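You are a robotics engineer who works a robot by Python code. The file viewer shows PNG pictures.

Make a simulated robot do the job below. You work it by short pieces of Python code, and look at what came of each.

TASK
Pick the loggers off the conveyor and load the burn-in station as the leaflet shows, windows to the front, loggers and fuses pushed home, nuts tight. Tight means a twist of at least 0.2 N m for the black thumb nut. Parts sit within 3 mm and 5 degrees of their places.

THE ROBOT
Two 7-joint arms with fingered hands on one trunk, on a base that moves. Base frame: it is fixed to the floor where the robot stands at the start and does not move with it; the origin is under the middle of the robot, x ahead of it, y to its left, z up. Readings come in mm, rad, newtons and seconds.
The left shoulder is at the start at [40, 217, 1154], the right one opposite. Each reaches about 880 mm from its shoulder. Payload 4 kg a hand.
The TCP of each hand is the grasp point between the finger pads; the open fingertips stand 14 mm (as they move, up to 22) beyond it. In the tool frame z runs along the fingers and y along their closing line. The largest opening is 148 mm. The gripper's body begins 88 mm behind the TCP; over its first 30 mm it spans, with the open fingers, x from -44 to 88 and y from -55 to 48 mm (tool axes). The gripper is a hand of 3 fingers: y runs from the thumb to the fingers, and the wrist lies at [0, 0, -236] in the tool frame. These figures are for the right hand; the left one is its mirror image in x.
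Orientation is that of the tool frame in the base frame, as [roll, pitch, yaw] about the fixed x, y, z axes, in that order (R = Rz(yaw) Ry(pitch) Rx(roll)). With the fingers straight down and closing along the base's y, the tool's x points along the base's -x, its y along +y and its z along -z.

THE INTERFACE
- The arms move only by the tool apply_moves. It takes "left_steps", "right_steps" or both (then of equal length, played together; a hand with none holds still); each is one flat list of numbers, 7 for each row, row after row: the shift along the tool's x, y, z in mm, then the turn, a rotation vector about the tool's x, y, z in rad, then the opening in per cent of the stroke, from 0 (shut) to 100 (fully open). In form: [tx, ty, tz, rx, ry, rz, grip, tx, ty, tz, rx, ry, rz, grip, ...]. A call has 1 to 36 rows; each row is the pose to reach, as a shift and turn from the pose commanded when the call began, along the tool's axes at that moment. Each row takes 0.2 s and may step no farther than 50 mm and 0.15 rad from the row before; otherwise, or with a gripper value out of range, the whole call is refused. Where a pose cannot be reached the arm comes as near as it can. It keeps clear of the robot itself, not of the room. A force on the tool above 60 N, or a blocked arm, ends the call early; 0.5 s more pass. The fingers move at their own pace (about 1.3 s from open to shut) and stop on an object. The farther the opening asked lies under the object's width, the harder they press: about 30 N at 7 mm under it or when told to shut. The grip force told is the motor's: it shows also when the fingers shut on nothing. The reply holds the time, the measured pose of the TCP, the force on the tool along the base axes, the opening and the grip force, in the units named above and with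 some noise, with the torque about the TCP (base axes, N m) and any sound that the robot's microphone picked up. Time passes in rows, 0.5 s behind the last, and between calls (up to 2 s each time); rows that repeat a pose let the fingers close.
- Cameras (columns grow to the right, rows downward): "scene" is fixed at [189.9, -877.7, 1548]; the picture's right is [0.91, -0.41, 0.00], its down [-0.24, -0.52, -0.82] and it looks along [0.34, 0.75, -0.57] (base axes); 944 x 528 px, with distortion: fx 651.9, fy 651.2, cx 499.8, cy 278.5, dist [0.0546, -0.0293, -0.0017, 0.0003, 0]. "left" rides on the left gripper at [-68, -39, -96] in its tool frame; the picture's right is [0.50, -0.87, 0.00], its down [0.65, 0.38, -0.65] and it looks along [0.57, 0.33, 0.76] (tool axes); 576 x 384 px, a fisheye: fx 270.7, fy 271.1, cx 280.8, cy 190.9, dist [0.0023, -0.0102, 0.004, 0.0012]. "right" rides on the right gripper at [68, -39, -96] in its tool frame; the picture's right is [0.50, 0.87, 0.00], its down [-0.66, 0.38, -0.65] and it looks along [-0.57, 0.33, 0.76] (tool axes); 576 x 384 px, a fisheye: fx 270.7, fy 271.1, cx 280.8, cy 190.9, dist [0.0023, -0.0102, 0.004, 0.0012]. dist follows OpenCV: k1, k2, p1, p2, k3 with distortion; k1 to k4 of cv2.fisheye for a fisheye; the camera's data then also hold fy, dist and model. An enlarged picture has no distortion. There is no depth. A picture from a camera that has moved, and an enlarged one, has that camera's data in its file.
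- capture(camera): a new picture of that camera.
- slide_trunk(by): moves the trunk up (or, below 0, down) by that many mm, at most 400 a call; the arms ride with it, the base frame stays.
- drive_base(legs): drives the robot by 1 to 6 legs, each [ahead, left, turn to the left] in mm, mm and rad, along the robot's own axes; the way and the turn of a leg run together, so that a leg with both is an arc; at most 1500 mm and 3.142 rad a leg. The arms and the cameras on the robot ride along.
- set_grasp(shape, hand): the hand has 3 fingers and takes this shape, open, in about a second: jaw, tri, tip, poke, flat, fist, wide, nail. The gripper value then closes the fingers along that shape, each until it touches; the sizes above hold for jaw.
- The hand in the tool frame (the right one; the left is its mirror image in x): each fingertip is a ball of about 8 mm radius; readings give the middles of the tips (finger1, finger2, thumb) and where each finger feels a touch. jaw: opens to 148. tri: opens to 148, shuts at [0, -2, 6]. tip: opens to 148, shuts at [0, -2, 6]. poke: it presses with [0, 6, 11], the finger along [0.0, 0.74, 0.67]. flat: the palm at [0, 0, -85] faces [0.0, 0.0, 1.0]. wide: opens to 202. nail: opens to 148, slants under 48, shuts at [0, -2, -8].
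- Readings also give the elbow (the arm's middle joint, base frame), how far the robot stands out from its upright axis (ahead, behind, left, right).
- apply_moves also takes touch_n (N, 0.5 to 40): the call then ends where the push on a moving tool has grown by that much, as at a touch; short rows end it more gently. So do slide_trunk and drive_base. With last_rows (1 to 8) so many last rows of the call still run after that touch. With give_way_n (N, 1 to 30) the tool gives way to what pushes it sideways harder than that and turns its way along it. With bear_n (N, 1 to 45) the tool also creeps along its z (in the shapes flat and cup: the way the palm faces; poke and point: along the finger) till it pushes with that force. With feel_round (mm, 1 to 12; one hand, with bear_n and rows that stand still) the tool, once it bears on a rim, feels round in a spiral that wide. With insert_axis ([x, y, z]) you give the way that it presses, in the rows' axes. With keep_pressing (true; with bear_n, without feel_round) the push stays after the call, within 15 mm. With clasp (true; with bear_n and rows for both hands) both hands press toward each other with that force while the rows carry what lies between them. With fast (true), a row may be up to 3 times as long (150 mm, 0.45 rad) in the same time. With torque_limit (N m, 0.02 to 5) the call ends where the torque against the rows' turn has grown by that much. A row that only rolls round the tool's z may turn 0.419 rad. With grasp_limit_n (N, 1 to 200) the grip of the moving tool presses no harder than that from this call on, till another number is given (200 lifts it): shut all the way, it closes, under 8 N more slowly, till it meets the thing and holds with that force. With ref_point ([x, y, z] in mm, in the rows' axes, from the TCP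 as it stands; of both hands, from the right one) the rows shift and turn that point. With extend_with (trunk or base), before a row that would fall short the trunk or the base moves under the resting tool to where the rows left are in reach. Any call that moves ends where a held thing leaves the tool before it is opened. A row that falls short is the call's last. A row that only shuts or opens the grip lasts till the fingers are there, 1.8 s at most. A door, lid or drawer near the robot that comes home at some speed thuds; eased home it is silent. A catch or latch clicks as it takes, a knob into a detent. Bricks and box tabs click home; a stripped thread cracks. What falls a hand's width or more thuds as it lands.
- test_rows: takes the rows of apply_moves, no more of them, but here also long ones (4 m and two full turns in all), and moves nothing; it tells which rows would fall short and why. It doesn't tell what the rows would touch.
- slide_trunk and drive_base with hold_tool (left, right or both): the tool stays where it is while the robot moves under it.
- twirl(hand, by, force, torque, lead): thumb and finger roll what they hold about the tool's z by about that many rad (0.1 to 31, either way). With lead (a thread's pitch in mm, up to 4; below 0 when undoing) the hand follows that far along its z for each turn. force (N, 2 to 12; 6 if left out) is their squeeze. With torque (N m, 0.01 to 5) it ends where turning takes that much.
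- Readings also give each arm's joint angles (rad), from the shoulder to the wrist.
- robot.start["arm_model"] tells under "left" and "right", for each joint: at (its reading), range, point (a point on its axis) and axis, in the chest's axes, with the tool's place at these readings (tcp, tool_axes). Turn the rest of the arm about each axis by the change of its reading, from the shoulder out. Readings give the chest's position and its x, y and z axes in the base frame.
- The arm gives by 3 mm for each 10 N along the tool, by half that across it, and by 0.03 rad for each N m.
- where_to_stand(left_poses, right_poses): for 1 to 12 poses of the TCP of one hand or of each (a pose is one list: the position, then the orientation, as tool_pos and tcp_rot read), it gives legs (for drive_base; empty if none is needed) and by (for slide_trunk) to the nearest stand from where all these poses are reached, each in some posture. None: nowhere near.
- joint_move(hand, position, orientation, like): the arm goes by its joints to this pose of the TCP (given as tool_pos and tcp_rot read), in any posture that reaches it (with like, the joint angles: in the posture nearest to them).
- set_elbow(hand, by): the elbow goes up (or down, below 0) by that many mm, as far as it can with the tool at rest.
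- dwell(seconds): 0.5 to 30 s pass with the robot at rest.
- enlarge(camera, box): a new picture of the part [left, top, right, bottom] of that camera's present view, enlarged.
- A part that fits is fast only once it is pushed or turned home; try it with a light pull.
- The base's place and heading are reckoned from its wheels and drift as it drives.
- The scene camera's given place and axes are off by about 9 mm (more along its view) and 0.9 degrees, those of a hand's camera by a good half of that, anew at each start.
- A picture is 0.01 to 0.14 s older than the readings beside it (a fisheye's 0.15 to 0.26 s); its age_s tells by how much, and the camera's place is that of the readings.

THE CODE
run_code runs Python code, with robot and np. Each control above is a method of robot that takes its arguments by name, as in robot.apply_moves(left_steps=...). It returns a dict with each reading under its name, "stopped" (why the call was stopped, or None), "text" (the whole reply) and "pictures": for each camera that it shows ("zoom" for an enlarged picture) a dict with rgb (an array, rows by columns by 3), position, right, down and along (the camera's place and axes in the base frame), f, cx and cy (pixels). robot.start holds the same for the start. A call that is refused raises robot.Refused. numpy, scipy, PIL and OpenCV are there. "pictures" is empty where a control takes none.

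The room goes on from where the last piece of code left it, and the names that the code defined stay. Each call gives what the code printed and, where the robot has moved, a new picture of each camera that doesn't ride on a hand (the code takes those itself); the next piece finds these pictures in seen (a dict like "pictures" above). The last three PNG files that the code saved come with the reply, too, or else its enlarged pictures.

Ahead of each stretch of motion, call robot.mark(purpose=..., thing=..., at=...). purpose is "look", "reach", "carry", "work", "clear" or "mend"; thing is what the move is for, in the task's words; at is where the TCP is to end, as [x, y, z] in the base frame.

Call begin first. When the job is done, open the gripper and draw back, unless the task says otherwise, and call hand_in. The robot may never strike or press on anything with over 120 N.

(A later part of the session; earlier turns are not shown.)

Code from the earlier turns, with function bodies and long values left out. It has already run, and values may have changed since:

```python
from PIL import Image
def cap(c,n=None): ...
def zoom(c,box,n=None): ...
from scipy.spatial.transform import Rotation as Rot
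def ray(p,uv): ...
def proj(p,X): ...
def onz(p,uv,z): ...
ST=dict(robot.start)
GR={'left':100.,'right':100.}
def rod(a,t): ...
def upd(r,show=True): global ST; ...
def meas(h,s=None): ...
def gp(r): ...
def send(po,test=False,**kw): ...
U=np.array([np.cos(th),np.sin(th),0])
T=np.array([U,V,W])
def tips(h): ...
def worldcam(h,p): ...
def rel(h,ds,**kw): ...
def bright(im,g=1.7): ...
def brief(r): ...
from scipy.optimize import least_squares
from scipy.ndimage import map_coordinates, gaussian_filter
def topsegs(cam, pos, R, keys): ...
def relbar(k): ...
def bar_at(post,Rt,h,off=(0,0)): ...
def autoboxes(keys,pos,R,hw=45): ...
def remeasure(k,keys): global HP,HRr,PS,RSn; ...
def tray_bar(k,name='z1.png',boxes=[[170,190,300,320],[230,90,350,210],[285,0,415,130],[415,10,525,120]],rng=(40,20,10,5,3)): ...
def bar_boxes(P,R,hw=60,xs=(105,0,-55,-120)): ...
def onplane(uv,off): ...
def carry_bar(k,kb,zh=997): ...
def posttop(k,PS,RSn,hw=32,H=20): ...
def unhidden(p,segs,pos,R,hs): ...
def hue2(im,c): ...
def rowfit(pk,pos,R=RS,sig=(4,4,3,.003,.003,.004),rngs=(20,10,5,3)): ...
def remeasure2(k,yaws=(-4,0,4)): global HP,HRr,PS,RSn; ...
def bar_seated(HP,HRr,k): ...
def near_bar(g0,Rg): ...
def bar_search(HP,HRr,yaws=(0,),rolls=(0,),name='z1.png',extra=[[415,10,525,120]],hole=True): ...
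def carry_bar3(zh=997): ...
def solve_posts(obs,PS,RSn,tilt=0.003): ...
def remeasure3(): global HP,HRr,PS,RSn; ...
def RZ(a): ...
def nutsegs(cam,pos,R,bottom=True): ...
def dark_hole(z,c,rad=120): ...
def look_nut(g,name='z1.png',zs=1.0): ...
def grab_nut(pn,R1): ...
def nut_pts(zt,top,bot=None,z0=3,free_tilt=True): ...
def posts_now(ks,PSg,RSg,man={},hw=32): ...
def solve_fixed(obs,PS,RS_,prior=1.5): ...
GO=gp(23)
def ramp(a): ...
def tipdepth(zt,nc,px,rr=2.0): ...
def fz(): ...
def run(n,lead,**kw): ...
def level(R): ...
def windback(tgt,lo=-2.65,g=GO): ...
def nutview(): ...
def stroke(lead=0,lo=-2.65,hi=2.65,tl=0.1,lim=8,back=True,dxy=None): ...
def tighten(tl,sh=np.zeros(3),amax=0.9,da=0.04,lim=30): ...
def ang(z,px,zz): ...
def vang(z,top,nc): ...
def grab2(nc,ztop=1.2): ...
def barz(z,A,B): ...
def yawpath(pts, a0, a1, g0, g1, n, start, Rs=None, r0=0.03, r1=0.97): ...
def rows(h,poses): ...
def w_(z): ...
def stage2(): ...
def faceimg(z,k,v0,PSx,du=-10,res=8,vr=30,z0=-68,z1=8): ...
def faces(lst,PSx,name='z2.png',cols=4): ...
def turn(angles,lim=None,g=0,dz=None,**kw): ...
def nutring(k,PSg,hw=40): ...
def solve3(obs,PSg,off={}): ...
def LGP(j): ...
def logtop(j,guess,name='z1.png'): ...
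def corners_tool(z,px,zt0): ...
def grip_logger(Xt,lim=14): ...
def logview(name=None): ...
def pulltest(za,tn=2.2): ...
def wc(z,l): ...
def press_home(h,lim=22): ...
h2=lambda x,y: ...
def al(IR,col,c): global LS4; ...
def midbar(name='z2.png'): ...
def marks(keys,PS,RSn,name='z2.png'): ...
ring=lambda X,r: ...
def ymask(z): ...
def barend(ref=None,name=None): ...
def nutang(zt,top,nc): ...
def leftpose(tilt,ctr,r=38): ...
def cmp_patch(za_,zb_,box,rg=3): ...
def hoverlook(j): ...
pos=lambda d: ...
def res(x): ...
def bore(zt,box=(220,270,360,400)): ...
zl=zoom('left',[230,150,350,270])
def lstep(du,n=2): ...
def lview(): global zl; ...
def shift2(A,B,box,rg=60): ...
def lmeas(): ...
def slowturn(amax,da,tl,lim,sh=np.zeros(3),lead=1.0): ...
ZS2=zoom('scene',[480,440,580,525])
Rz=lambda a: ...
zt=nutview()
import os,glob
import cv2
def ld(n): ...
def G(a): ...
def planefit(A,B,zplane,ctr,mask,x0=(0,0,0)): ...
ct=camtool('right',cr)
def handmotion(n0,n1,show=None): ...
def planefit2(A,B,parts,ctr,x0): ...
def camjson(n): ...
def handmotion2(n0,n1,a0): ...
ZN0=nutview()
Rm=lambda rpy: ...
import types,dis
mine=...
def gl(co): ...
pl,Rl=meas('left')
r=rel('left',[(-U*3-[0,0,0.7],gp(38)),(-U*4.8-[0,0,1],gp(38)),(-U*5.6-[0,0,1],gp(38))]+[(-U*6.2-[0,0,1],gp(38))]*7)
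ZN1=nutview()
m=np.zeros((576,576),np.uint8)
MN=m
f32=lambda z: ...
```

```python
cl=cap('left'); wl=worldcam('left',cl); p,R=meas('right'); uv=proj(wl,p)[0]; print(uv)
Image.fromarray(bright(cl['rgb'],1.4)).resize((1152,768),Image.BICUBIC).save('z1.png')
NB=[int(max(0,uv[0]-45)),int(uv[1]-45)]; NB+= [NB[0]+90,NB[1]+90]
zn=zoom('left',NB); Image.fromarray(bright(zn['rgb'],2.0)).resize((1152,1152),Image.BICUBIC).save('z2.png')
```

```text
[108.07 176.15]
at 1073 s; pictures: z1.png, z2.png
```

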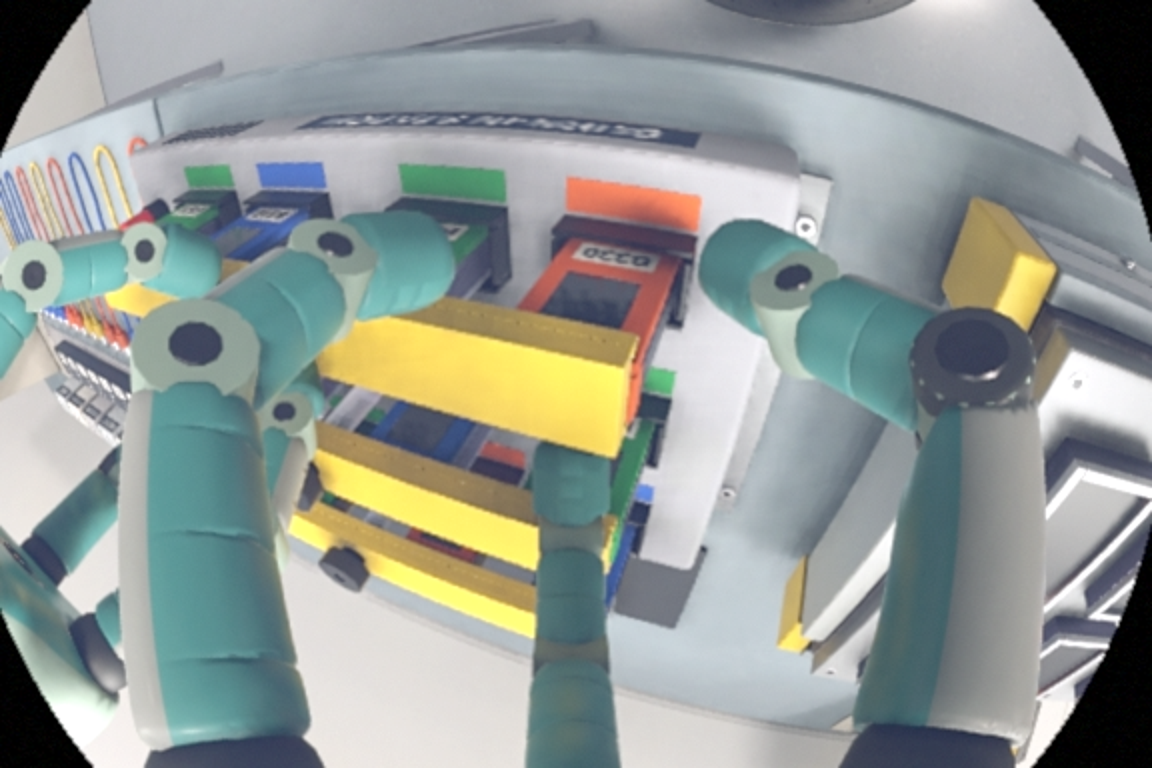

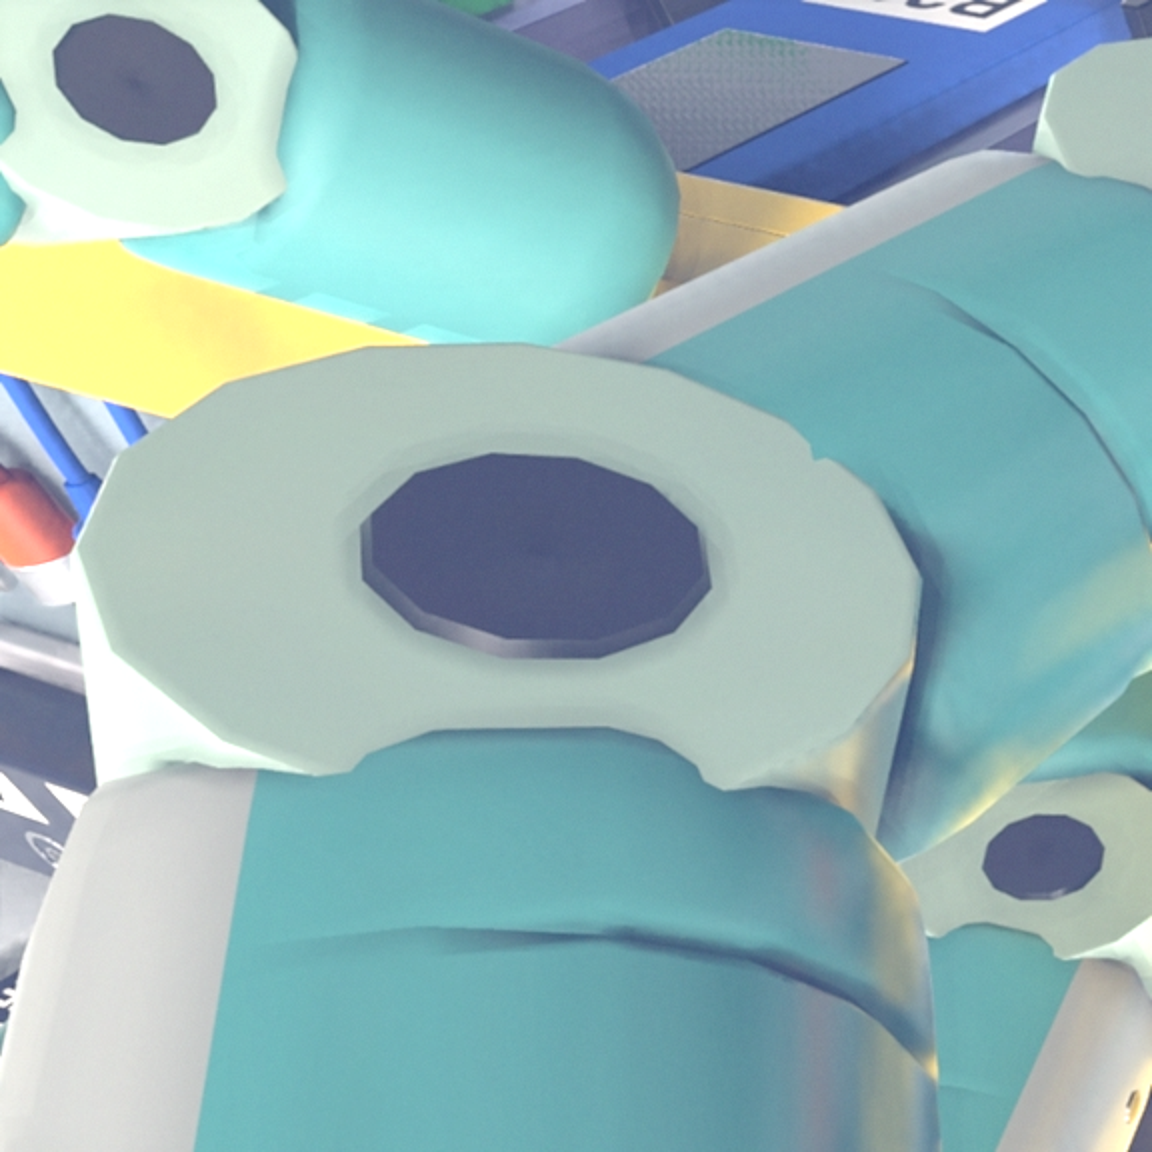

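```python
p,R=meas('right'); robot.mark(purpose='work',thing='black thumb nut (front)',at=[float(x) for x in p])
s=[0.1,0.4,0.3]; a0=-0.16; go=gp(23)
st=[s+[0,0,a0,go]]+[s+[0,0,a0,0]]*2+[s+[0,0,a0+a,0] for a in (0.035,0.07,0.105,0.14)]+[s+[0,0,a0+0.14,0]]*5
r=upd(robot.apply_moves(right_steps=[float(x) for s_ in st for x in s_],torque_limit=0.2,grasp_limit_n=24),False); GR['right']=0
brief(r); tips('right'); print(ST['right_ft_torque'],ST['right_tcp_rot'])
def ninfo(ref=None):
    global zt
    lview(); lmeas(); Image.fromarray(bright(zl['rgb'],1.2)).save('z3.png'); zt=nutview()
    p,R=meas('right')
    if 'right_mean force' in r: print('mean F right uv',np.round(T@np.array(r['right_mean force']),2),'tool',np.round(R.T@np.array(r['right_mean force']),2),'left',np.round(T@np.array(r['left_mean force']),2))
ninfo()
```

```text
t=1075.9 stopped=None
 L [ 305.4 -291.8  959.9] F=[ 1.3 -0.8 -0.3] open=59.3 gf=0.0 margin=0.24
 R [ 324.5 -404.9  971.6] F=[ 1.3 -0.3  1.1] open=22.5 gf=23.5 margin=0.16
  >> left_mean force: [0.72, -0.06, -0.16]
  >> right_mean force: [1.24, -0.26, 0.56]
right tips [[15.8, 7.8, 5.2], [-12.1, 9.0, 4.5], [0.2, -17.3, 5.0]] {'right_touch': [[11.6, 4.2, 5.2], [-8.2, 6.5, 4.3], [0.4, -13.5, 5.9]]}
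[-0.07, -0.04, 0.1] [3.139, 0.003, -2.151]
bar end shift px [-13.24   6.28] = -1.67 mm in u rms 0.019
bar corner 
bar [ 5.9 34.2] 0.999 apparent shift uv [3.77 0.85]
logger [ 4.3 36.1] 0.951 apparent shift uv [4.47 0.87]
sticker [ 0.7 22. ] 0.999 apparent shift uv [4.54 0.77]
mean F right uv [ 1.16 -0.51  0.56] tool [-0.46 -1.18 -0.56] left [ 0.69 -0.21 -0.16]
at 1076 s; pictures: scene, z3.png, z1.png
```

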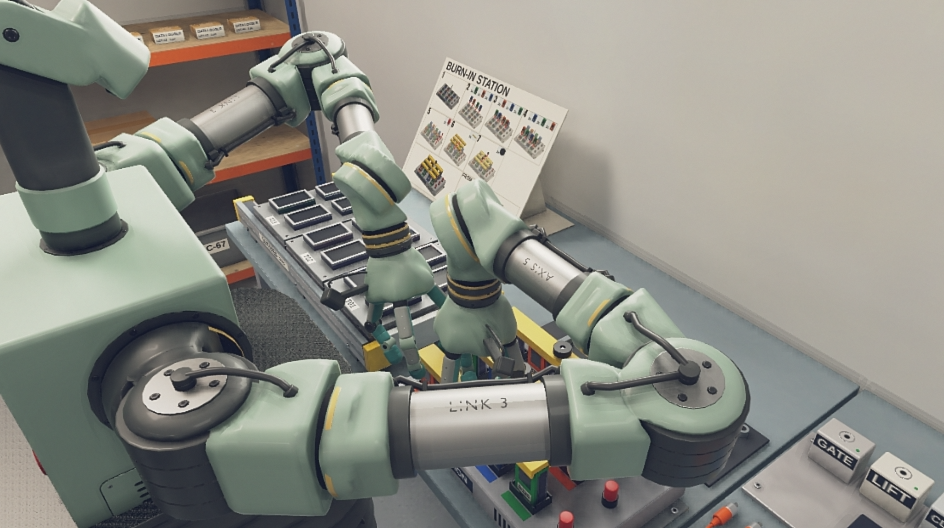

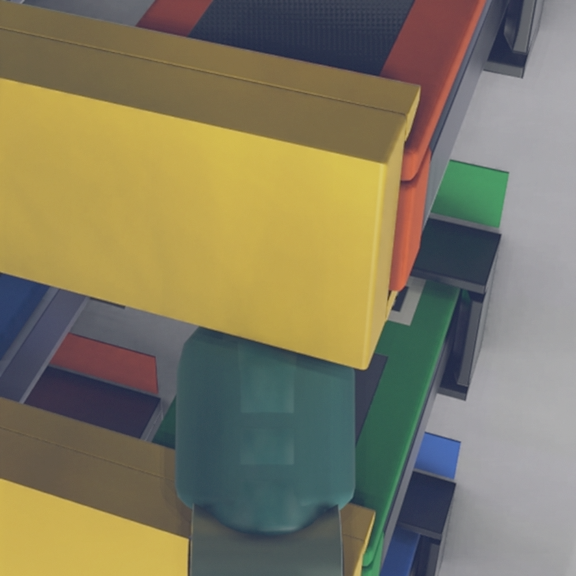

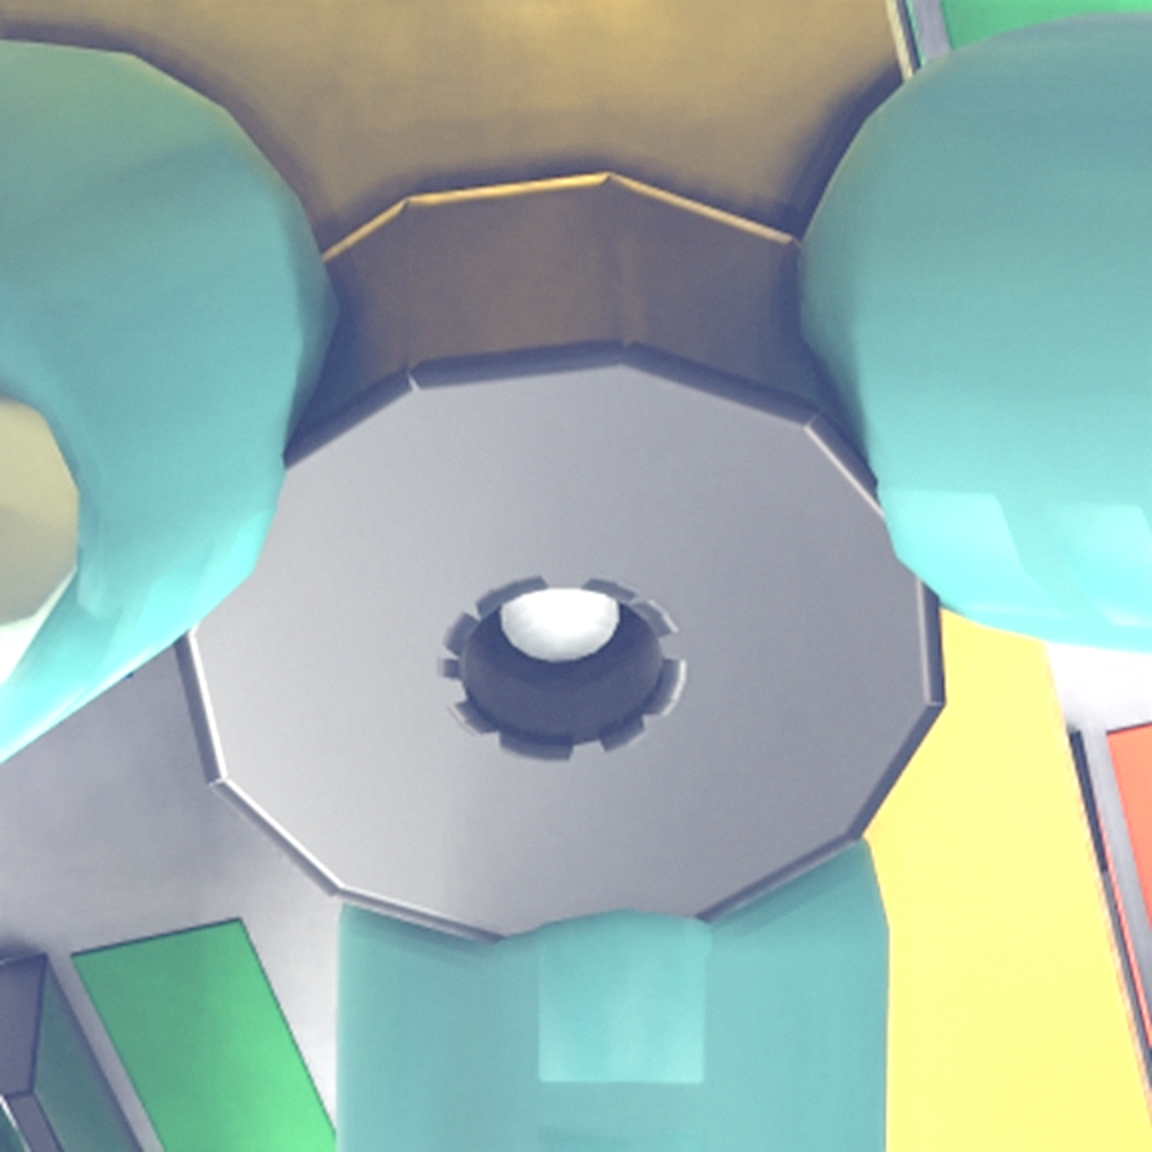

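```python
m=np.zeros((576,576),np.uint8)
for V_,wd in [([(320,440),(411,377),(623,352),(810,421),(850,470)],14),([(936,630),(940,706),(875,810)],8),([(190,680),(212,783),(310,865)],8)]:
    cv2.polylines(m,[(np.array(V_)/2).astype(np.int32)],False,1,wd)
cv2.ellipse(m,(281,334),(56,43),0,-20,200,1,14); MG=m; ZG0=zt; RG0=meas('right')[1]; XG=np.zeros(4)+0.01
def nutturn():
    global XG
    best=min((planefit2(f32(ZG0),f32(zt),[(MG,0.2)],np.array([-1.3,0.1,0.2]),XG+[0,0,0,k]) for k in (0,-1.5,1.5)),key=lambda s:s[1]); XG=best[0]
    h=np.degrees(Rot.from_matrix(RG0.T@meas('right')[1]).as_rotvec()[2]); print('hand %.2f nut in hand %.2f -> nut %.2f deg'%(h,XG[3],h+XG[3]),best)
r=turn([0.025,0.05,0.075,0.1]+[0.1]*4,lim=24,torque_limit=0.19)
ninfo(); nutturn()
```

```text
t=1078.9 stopped=None
 L [ 305.1 -291.7  959.6] F=[ 1.  -1.1 -0.5] open=59.9 gf=0.1 margin=0.24
 R [ 324.4 -404.8  971.6] F=[2.5 2.6 1.6] open=22.6 gf=24.1 margin=0.15
  >> left_mean force: [0.96, -0.08, -0.19]
  >> right_mean force: [1.91, 1.93, 0.98]
right tips [[13.9, 9.3, 4.6], [-12.7, 9.5, 4.5], [0.2, -17.3, 5.0]] {'right_touch': [[10.3, 6.6, 4.7], [-9.3, 4.9, 5.0], [0.2, -13.9, 6.3]]}
turned 0.097 q7 1.855 torque [-0.04, -0.04, 0.3]
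bar end shift px [-17.64   8.52] = -2.23 mm in u rms 0.021
bar corner 
bar [ 3.7 42.7] 0.997 apparent shift uv [4.82 0.72]
logger [ 1.9 39.7] 0.956 apparent shift uv [4.99 0.66]
sticker [-0.6 24. ] 0.999 apparent shift uv [5.03 0.62]
mean F right uv [2.27 1.49 0.98] tool [-2.7  -0.28 -0.98] left [ 0.92 -0.28 -0.19]
hand 5.56 nut in hand -3.16 -> nut 2.40 deg (array([-0.14, -0.28, -0.05, -3.16]), 0.0527)
at 1079 s; pictures: scene, z3.png, z1.png
```

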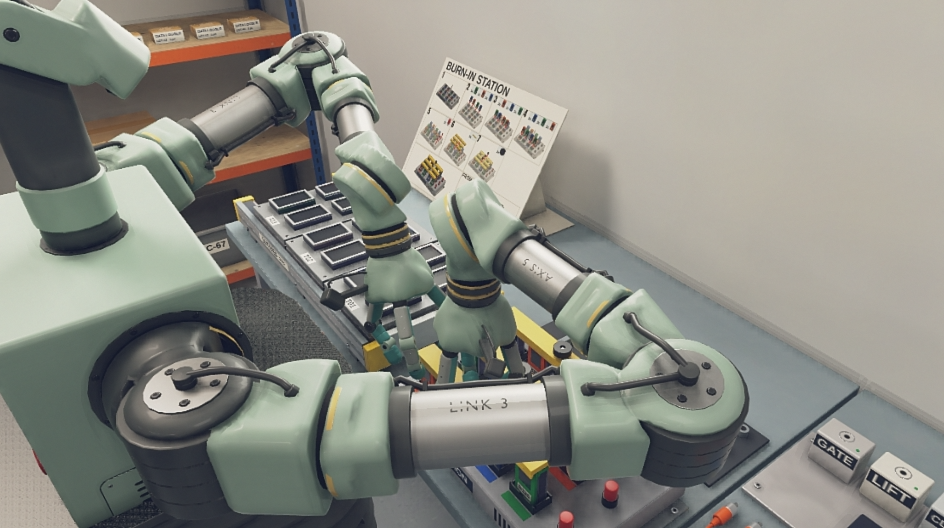

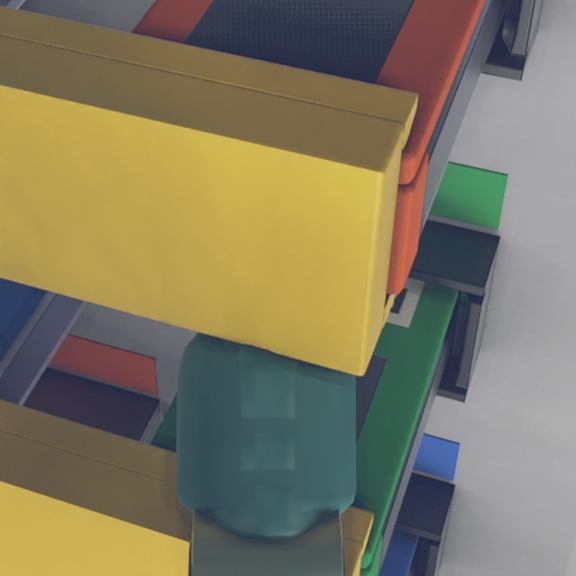

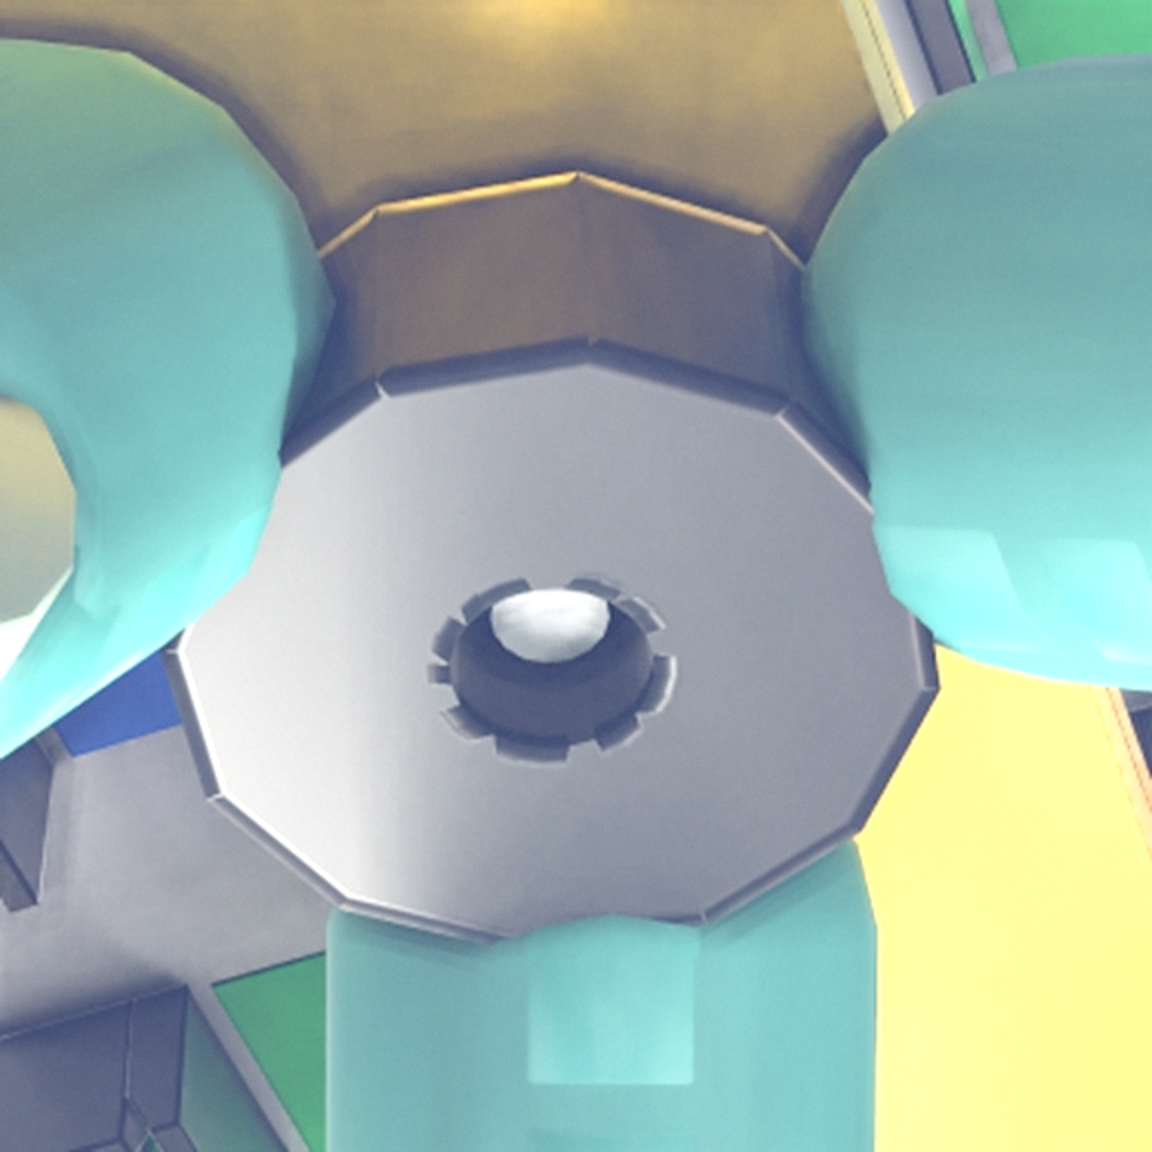

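```python
al_=sorted(glob.glob('pics/*_right.png'),key=lambda f:int(os.path.basename(f).split('_')[0])); ids=[int(os.path.basename(f).split('_')[0]) for f in al_[-8:]]; print(ids)
for n0,n1 in zip(ids,ids[1:]):
    Ra,pa=camjson(n0); Rb,pb=camjson(n1); print(n0,n1,np.degrees(Rot.from_matrix(Rb@Ra.T).as_rotvec()).round(2),(pb-pa).round(1))
def small(n0,n1):
    a=cv2.imread('pics/%d_right.png'%n0,0).astype(np.float32); b=cv2.imread('pics/%d_right.png'%n1,0).astype(np.float32); col=cv2.imread('pics/%d_right.png'%n0).astype(int)
    b*=np.median(a[a>40]/np.maximum(b[a>40],1)); a8=np.clip(a,0,255).astype(np.uint8); b8=np.clip(b,0,255).astype(np.uint8)
    mk=np.zeros(a.shape,np.uint8); mk[5:165,30:185]=255; mk[165:260,20:118]=255; mk[5:135,285:335]=255; mk[300:378,195:268]=255; mk[300:378,315:375]=255; mk[325:380,465:530]=255
    P=cv2.goodFeaturesToTrack(a8,400,0.01,4,mask=mk); Q,st,er=cv2.calcOpticalFlowPyrLK(a8,b8,P,None,winSize=(11,11),maxLevel=1,criteria=(3,50,0.001))
    P=P[:,0].astype(float); Q=Q[:,0].astype(float); o=ct['position']; D=np.array([ray(ct,x)[1] for x in P]); D/=np.linalg.norm(D,axis=1)[:,None]
    X=o+D*np.where(D[:,2]>0.15,(70-o[2])/np.maximum(D[:,2],.15),1200)[:,None]
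    res=lambda x:np.r_[(proj(ct,X@Rot.from_rotvec(np.radians(x[3:])).as_matrix().T+x[:3])-Q).ravel(),(x[:3]-tprior)*3]
    s=least_squares(res,np.zeros(6)+.01,loss='cauchy',f_scale=0.1); J=s.jac; print('world in tool',np.round(s.x,3),'n',len(P),'sd',np.round(np.sqrt(np.diag(np.linalg.inv(J.T@J)))*np.median(abs(s.fun))*1.5,3))
tprior=np.array([-0.17,-0.17,-0.09]); small(ids[-4],ids[-3])
```

```text
[1931, 1941, 1949, 1954, 1955, 1963, 1973, 1981]
1931 1941 [-0.03 -0.12 -9.14] [-11.9  -0.1   0. ]
1941 1949 [-0.05  0.03  1.38] [ 1.7 -2.2  0.9]
1949 1954 [-0. -0. -0.] [0. 0. 0.]
1954 1955 [-0. -0. -0.] [0. 0. 0.]
1955 1963 [-0.01  0.02  0.03] [-0.1  0.  -0.1]
1963 1973 [0.   0.27 1.56] [ 1.9  1.6 -1.3]
1973 1981 [-0.19 -0.14 -5.52] [-7.3  0.5  0.5]
world in tool [-0.16 -0.16 -0.24  0.02 -0.03  0.01] n 352 sd [0.03 0.03 0.06 0.01 0.01 0.  ]
at 1079 s; pictures: none, as the robot has not moved
```

```python
robot.mark(purpose='work',thing='front bar (steady it for the nut)',at=[float(x) for x in meas('left')[0]-U*1.1])
r=rel('left',[(U*-0.55,gp(38))]+[(U*-1.1,gp(38))]*7)
print(ST['right_ft_torque'],r.get('left_touch')); tips('right')
ninfo(); nutturn()
```

```text
t=1080.6 stopped=None
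 L [ 305.6 -292.6  960.1] F=[1.2 0.7 1.2] open=59.2 gf=0.0 margin=0.24
 R [ 324.3 -404.6  971.6] F=[1.4 1.7 1.2] open=22.6 gf=24.4 margin=0.15
  >> left_mean force: [1.57, 0.42, 0.45]
  >> right_mean force: [1.5, 1.92, 1.38]
[-0.04, -0.07, 0.33] [None, [26.8, 16.1, 6.4], None]
right tips [[13.9, 9.3, 4.6], [-12.0, 7.7, 4.6], [0.2, -17.3, 5.0]] {'right_touch': [[9.6, 5.9, 4.7], [-8.9, 5.2, 5.1], [0.7, -14.0, 6.1]]}
bar end shift px [-15.84   7.41] = -2.00 mm in u rms 0.019
bar corner 
bar [ 4.  44.5] 0.997 apparent shift uv [5.05 0.78]
logger [ 2.8 43. ] 0.951 apparent shift uv [5.43 0.8 ]
sticker [-0.3 26. ] 0.999 apparent shift uv [5.45 0.75]
mean F right uv [1.86 1.57 1.38] tool [-2.43  0.03 -1.38] left [1.62 0.09 0.45]
hand 5.44 nut in hand -2.40 -> nut 3.04 deg (array([-0.15, -0.5 , -0.01, -2.4 ]), 0.055)
at 1081 s; pictures: scene, z3.png, z1.png
```

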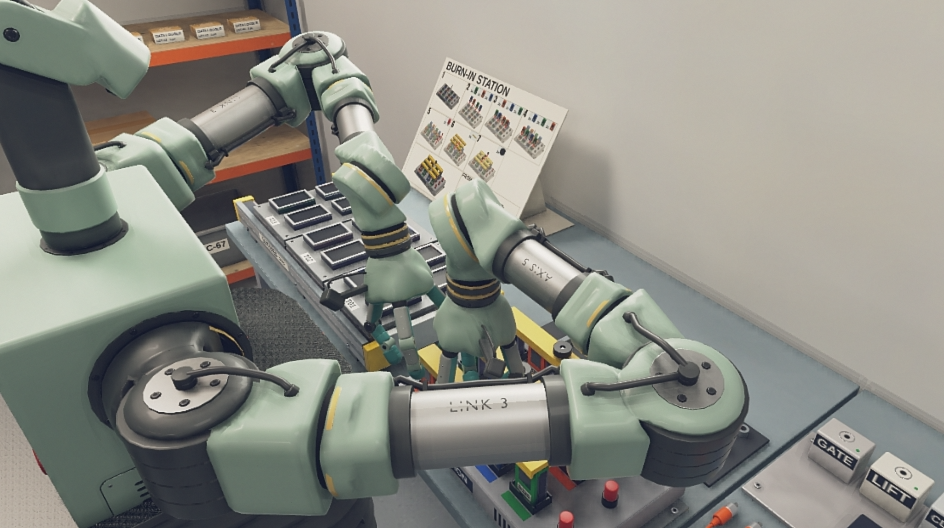

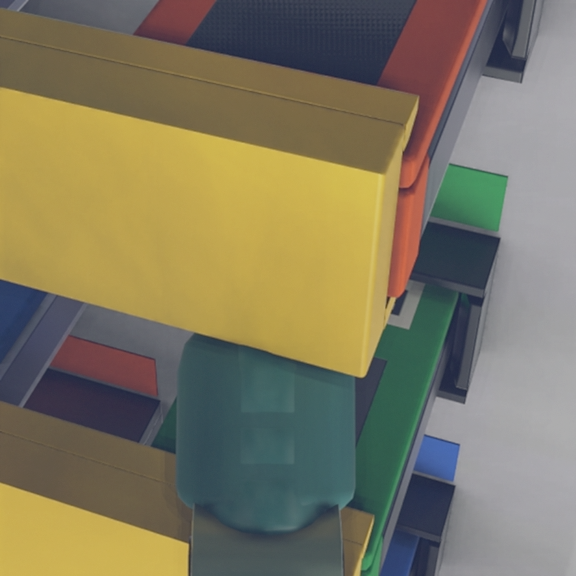

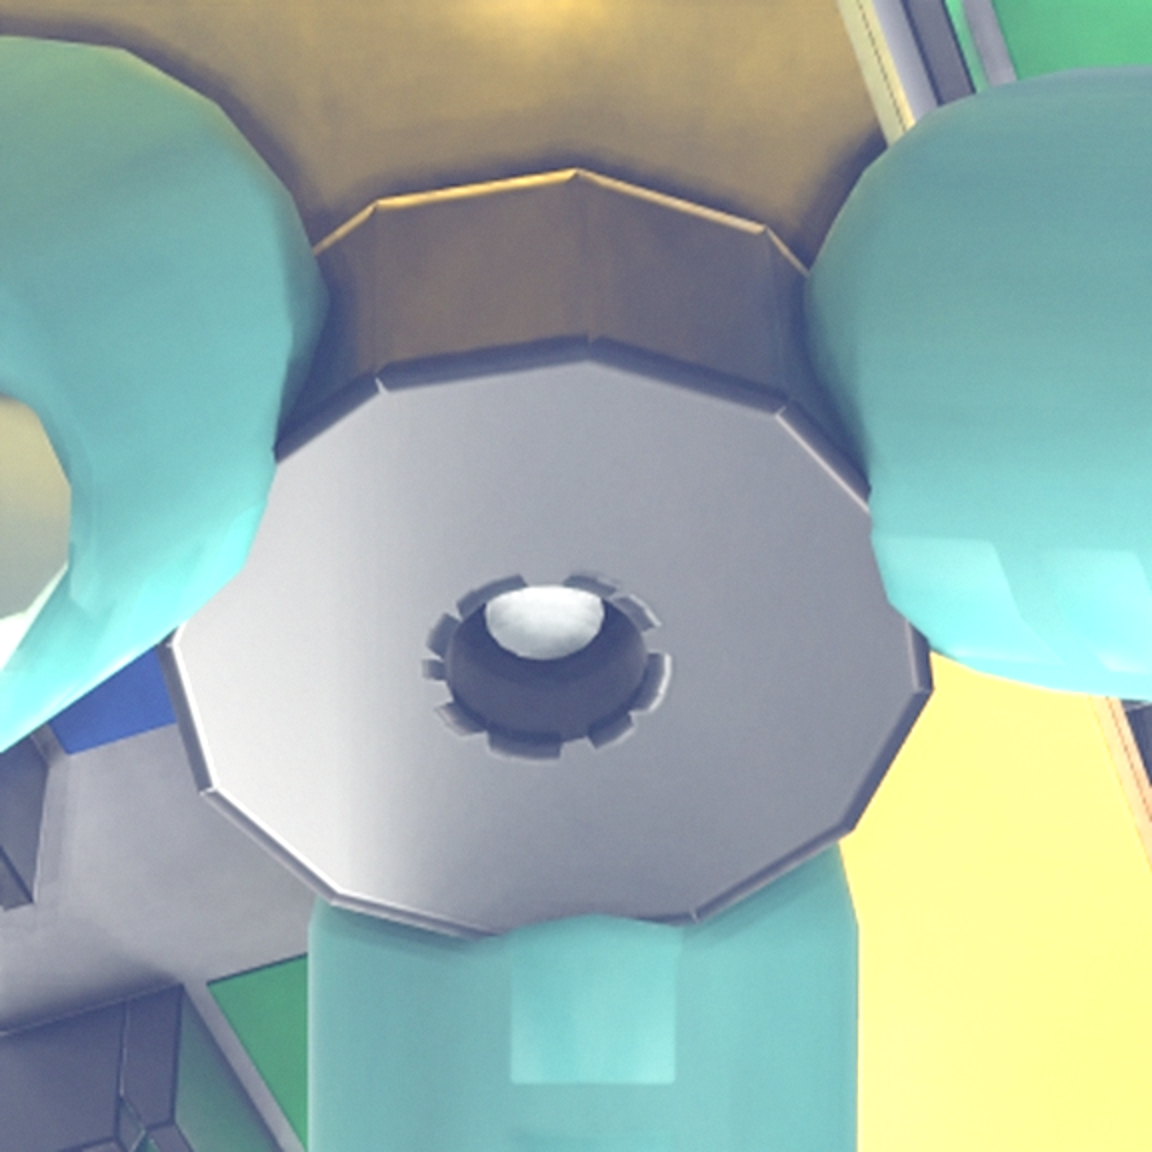

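```python
r=upd(robot.dwell(seconds=3),False); brief(r); print(ST['right_ft_torque'],[k for k in r if 'mean' in k]); tips('right')
ninfo(); nutturn()
```

```text
t=1083.6 stopped=None
 L [ 305.5 -292.5  960. ] F=[ 2.1 -0.6 -0.4] open=59.6 gf=0.1 margin=0.24
 R [ 324.1 -404.4  971.6] F=[1.3 2.4 1.2] open=22.7 gf=24.0 margin=0.15
  >> left_mean force: [1.92, 0.38, 0.07]
  >> right_mean force: [1.17, 2.22, 1.18]
[-0.07, -0.05, 0.29] ['left_mean force', 'right_mean force']
right tips [[13.9, 9.3, 4.6], [-13.0, 8.7, 5.7], [0.1, -18.6, 4.5]] {'right_touch': [[11.4, 6.1, 4.7], [-9.6, 3.4, 4.7], [-0.2, -15.4, 6.2]]}
bar end shift px [-14.76   7.  ] = -1.86 mm in u rms 0.020
bar corner 
bar [ 3.8 44.7] 0.998 apparent shift uv [5.08 0.77]
logger [ 2.2 44.3] 0.944 apparent shift uv [5.62 0.77]
sticker [-0.5 26.8] 0.998 apparent shift uv [5.64 0.74]
mean F right uv [1.6  1.93 1.18] tool [-2.46  0.47 -1.18] left [ 1.96 -0.02  0.07]
hand 5.44 nut in hand -2.33 -> nut 3.11 deg (array([-0.16, -0.78,  0.  , -2.33]), 0.0522)
at 1084 s; pictures: scene, z3.png, z1.png
```

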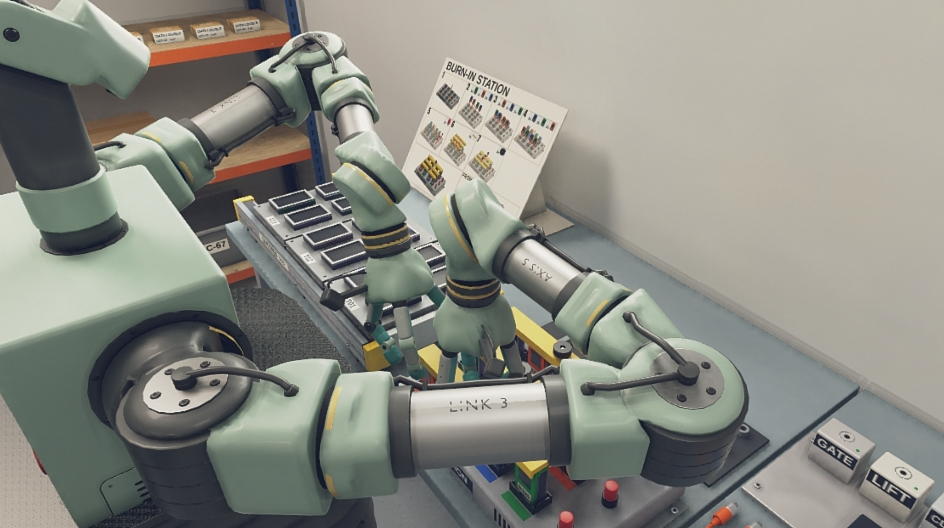

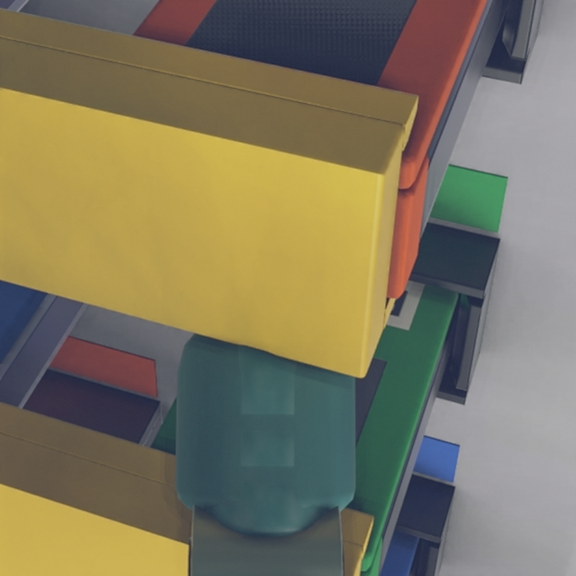

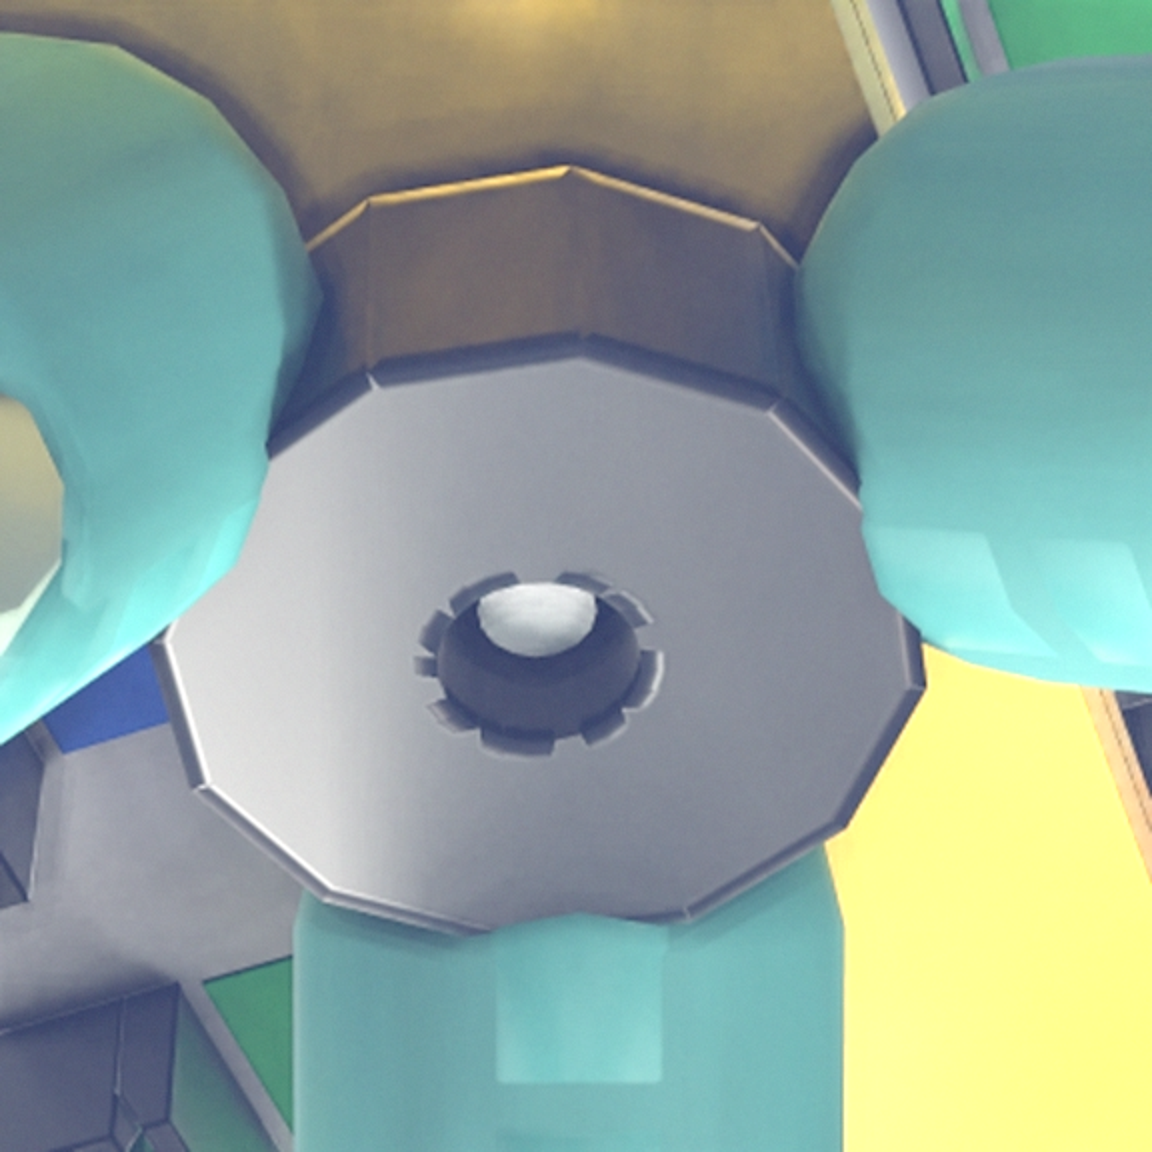

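```python
A,B=f32(ZN0),f32(ZN1)
VV=np.array([(630,360),(822,422),(937,551),(956,700),(876,838),(718,925),(535,948),(361,897),(236,793),(197,644),(263,497),(422,390)])/2
def fitm(m,z=0.7): return planefit2(A,B,[(m,z)],np.array([-1.47,0.88,0.7]),[-0.17,-0.17,-0.09,0.05])
m=np.zeros((576,576),np.uint8); cv2.polylines(m,[VV.astype(np.int32)],True,1,8); print('rim',fitm(m))
m=np.zeros((576,576),np.uint8); [cv2.circle(m,tuple(v.astype(int)),10,1,-1) for v in VV]; print('vertices',fitm(m))
for k in (0,1):
    m=np.zeros((576,576),np.uint8); [cv2.circle(m,tuple(v.astype(int)),14,1,-1) for v in VV[k::2]]; print('half',fitm(m))
m=np.zeros((576,576),np.uint8); cv2.polylines(m,[(np.array([(267,318),(416,212),(616,183),(801,241),(900,355)])/2).astype(np.int32)],False,1,10); m1=np.zeros_like(m); cv2.polylines(m1,[VV.astype(np.int32)],True,1,8)
print('top+bottom',planefit2(A,B,[(m1,0.7),(m,10.5)],np.array([-1.47,0.88,0.7]),[-0.17,-0.17,-0.09,0.05]))
# the bar's edges in the same two pictures
def edge_shift(p0,p1):
    p0,p1=np.array(p0)/2,np.array(p1)/2; t=(p1-p0)/np.linalg.norm(p1-p0); n=np.array([t[1],-t[0]]); S_=np.linspace(0,1,30)[:,None,None]*(p1-p0)+p0+np.arange(-14,14.1,.1)[None,:,None]*n
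    pr=[map_coordinates(gaussian_filter(I[...,2]-I[...,0],0.8),[S_[...,1],S_[...,0]],order=3).mean(0) for I in (A,B)]; g=[np.gradient(x) for x in pr]
    k=[np.argmax(abs(x)) for x in g]; c=[(np.arange(k_-15,k_+16)*abs(x[k_-15:k_+16])**2).sum()/(abs(x[k_-15:k_+16])**2).sum()*.1-14 for k_,x in zip(k,g)]
    mid=(p0+p1)/2; X=[onz(zt,mid+n*c_,18) for c_ in c]; e=onz(zt,p1,18)-onz(zt,p0,18); e/=np.linalg.norm(e); nn=np.array([e[1],-e[0],0]); print('edge at',X[0].round(1),'normal',nn.round(2),'shift %.3f'%((X[1]-X[0])@nn),'hand part %.3f'%(np.array([-0.17,-0.17,0])@nn))
for e_ in [((1105,800),(1145,950)),((1065,650),(1085,720)),((908,20),(935,110))]: edge_shift(*e_)
```

```text
rim (array([-0.17, -0.17, -0.09, -0.  ]), 0.0365)
vertices (array([-0.17, -0.17, -0.08,  0.  ]), 0.045)
half (array([-0.16, -0.17, -0.09, -0.01]), 0.0199)
half (array([-0.17, -0.17, -0.08,  0.02]), 0.0609)
top+bottom (array([-0.16, -0.18, -0.1 , -0.01]), 0.0364)
edge at [-11.5  34.6  18. ] normal [0.73 0.68 0.  ] shift -0.117 hand part -0.240
edge at [-4.1 26.6 18. ] normal [0.74 0.67 0.  ] shift -0.773 hand part -0.240
edge at [16.2  4.9 18. ] normal [0.75 0.66 0.  ] shift -0.243 hand part -0.240
at 1084 s; pictures: none, as the robot has not moved
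```

```python
cs=cap('scene')
z1=zoom('scene',[540,330,585,375]); z2=zoom('scene',[430,335,530,395])
cl=cap('left'); z3=zoom('left',[140,255,205,320]); 
cr=cap('right'); z4=zoom('right',[215,105,315,205])
sh_=Image.new('RGB',(1400,1400))
for k,(z_,g_) in enumerate([(z1,1.8),(z2,1.8),(z3,1.6),(z4,2.0)]):
    im=Image.fromarray(bright(z_['rgb'],g_)); s_=700/max(im.size); sh_.paste(im.resize((int(im.size[0]*s_),int(im.size[1]*s_)),Image.BICUBIC),((k%2)*700,(k//2)*700))
sh_.save('z1.png')
```

```text
at 1084 s; pictures: z1.png
```

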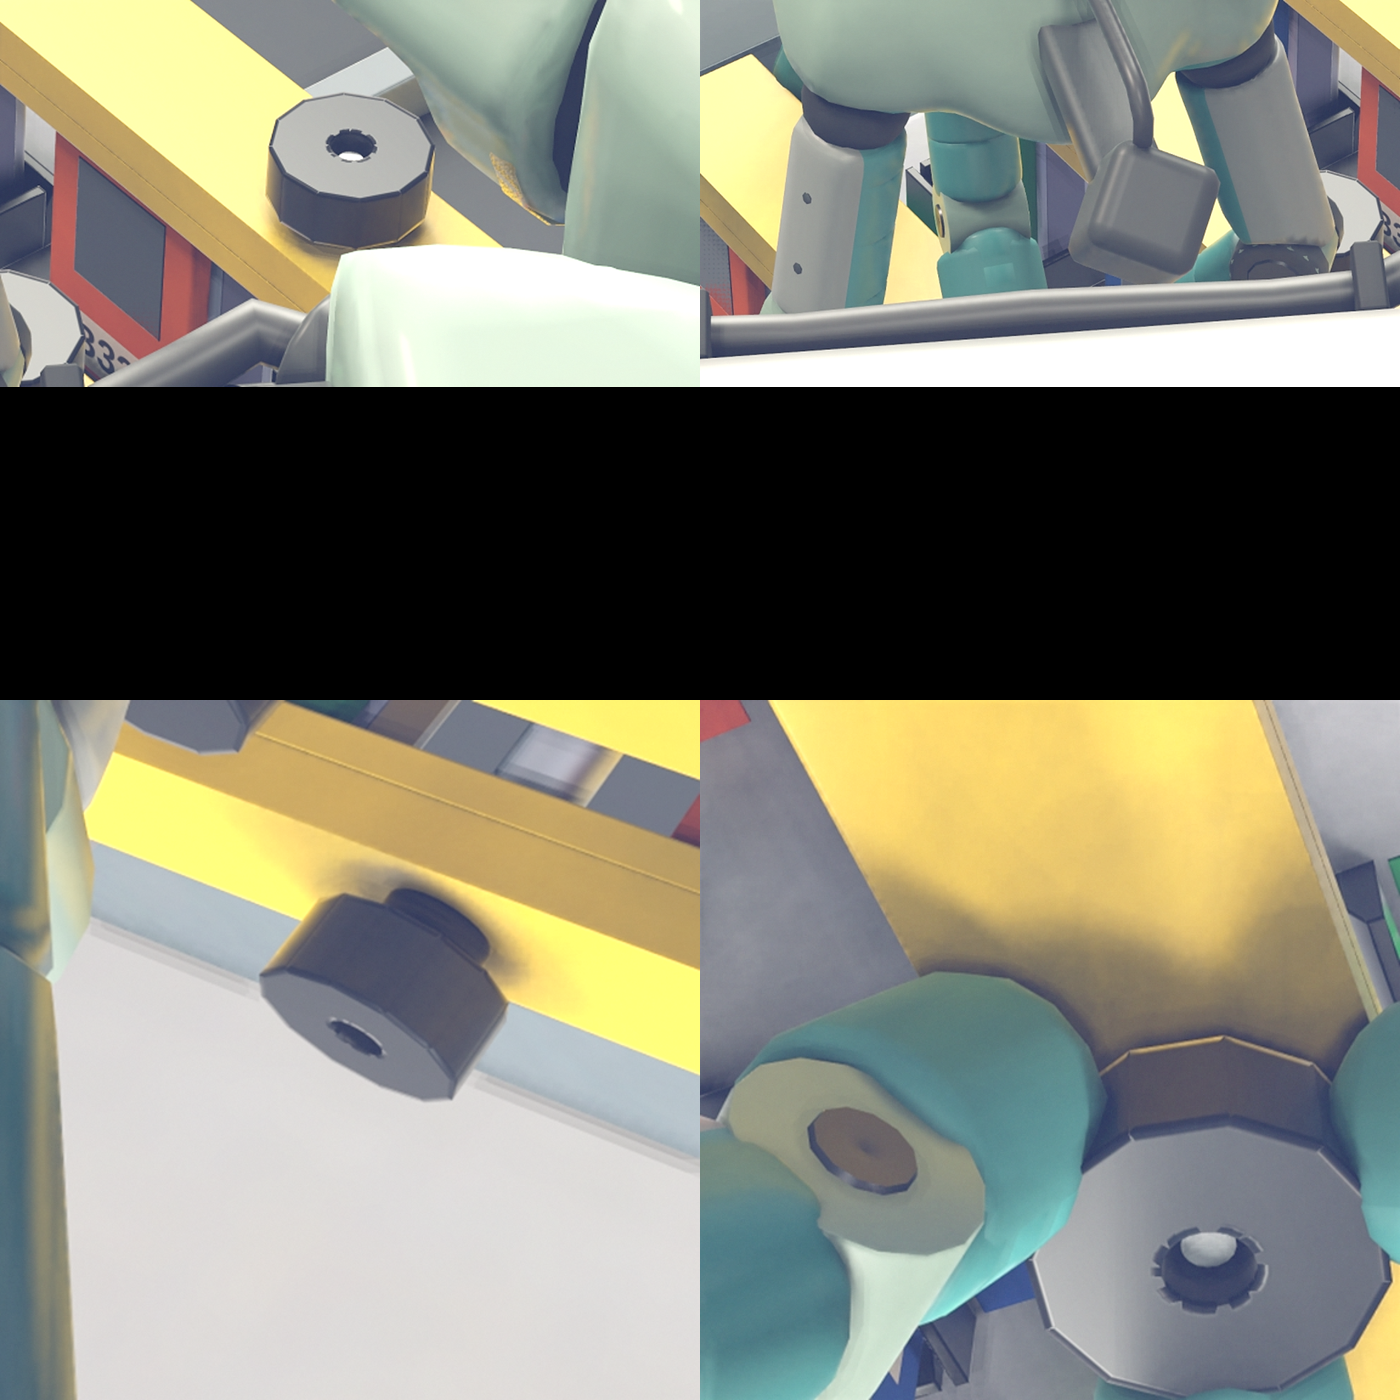

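```python
p,R=meas('right'); pl,Rl=meas('left')
robot.mark(purpose='clear',thing='black thumb nut (front)',at=[float(x) for x in p+[0,0,40]])
Rz=lambda a:R@rod([0,0,1],a)
po={'right':[(p,Rz(-0.017),0),(p,Rz(-0.034),0),(p,Rz(-0.05),0),(p,Rz(-0.05),GO),(p,Rz(-0.05),gp(25))],
    'left':[(pl+U*0.35,Rl,gp(38)),(pl+U*0.7,Rl,gp(38)),(pl+U*1.2,Rl,gp(38)),(pl+U*3.5,Rl,gp(38)),(pl+U*7+[0,0,1],Rl,gp(38))]}
r=send(po); tips('right'); print(ST['right_ft_torque'])
ninfo(); nutturn()
cap('scene'); zs=zoom('scene',[480,440,580,525])
print('logger label',cmp_patch(ZS2,zs,(392,262,480,370)),'socket',cmp_patch(ZS2,zs,(480,380,560,450)))
```

```text
t=1085.2 stopped=None
 L [ 314.1 -291.5  961.4] F=[ 0.  -0.3 -0.3] open=59.6 gf=0.1 margin=0.26
 R [ 324.7 -406.7  972.1] F=[-0.4  0.3  0.8] open=32.9 gf=0.0 margin=0.16
right tips [[19.4, 11.0, 5.5], [-18.0, 9.2, 5.3], [-0.5, -23.8, 5.1]] {'right_touch': [None, [-17.1, 4.8, 13.9], [4.9, -27.1, 13.8]]}
[-0.01, -0.03, -0.04]
bar end shift px [-17.56   8.22] = -2.22 mm in u rms 0.021
bar corner 
bar [ 10.6 -19.3] 0.997 apparent shift uv [-2.44  0.81]
logger [  9.9 -16.8] 0.989 apparent shift uv [-2.37  0.79]
sticker [  6.  -10.1] 1.0 apparent shift uv [-2.35  0.67]
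hand 3.04 nut in hand -1.07 -> nut 1.97 deg (array([ 4.3 , -4.08, -5.3 , -1.07]), 0.1629)
logger label (array([-0., -0.]), 0.07) socket (array([-0. ,  0.1]), 0.08)
at 1085 s; pictures: scene, z3.png, z1.png
```

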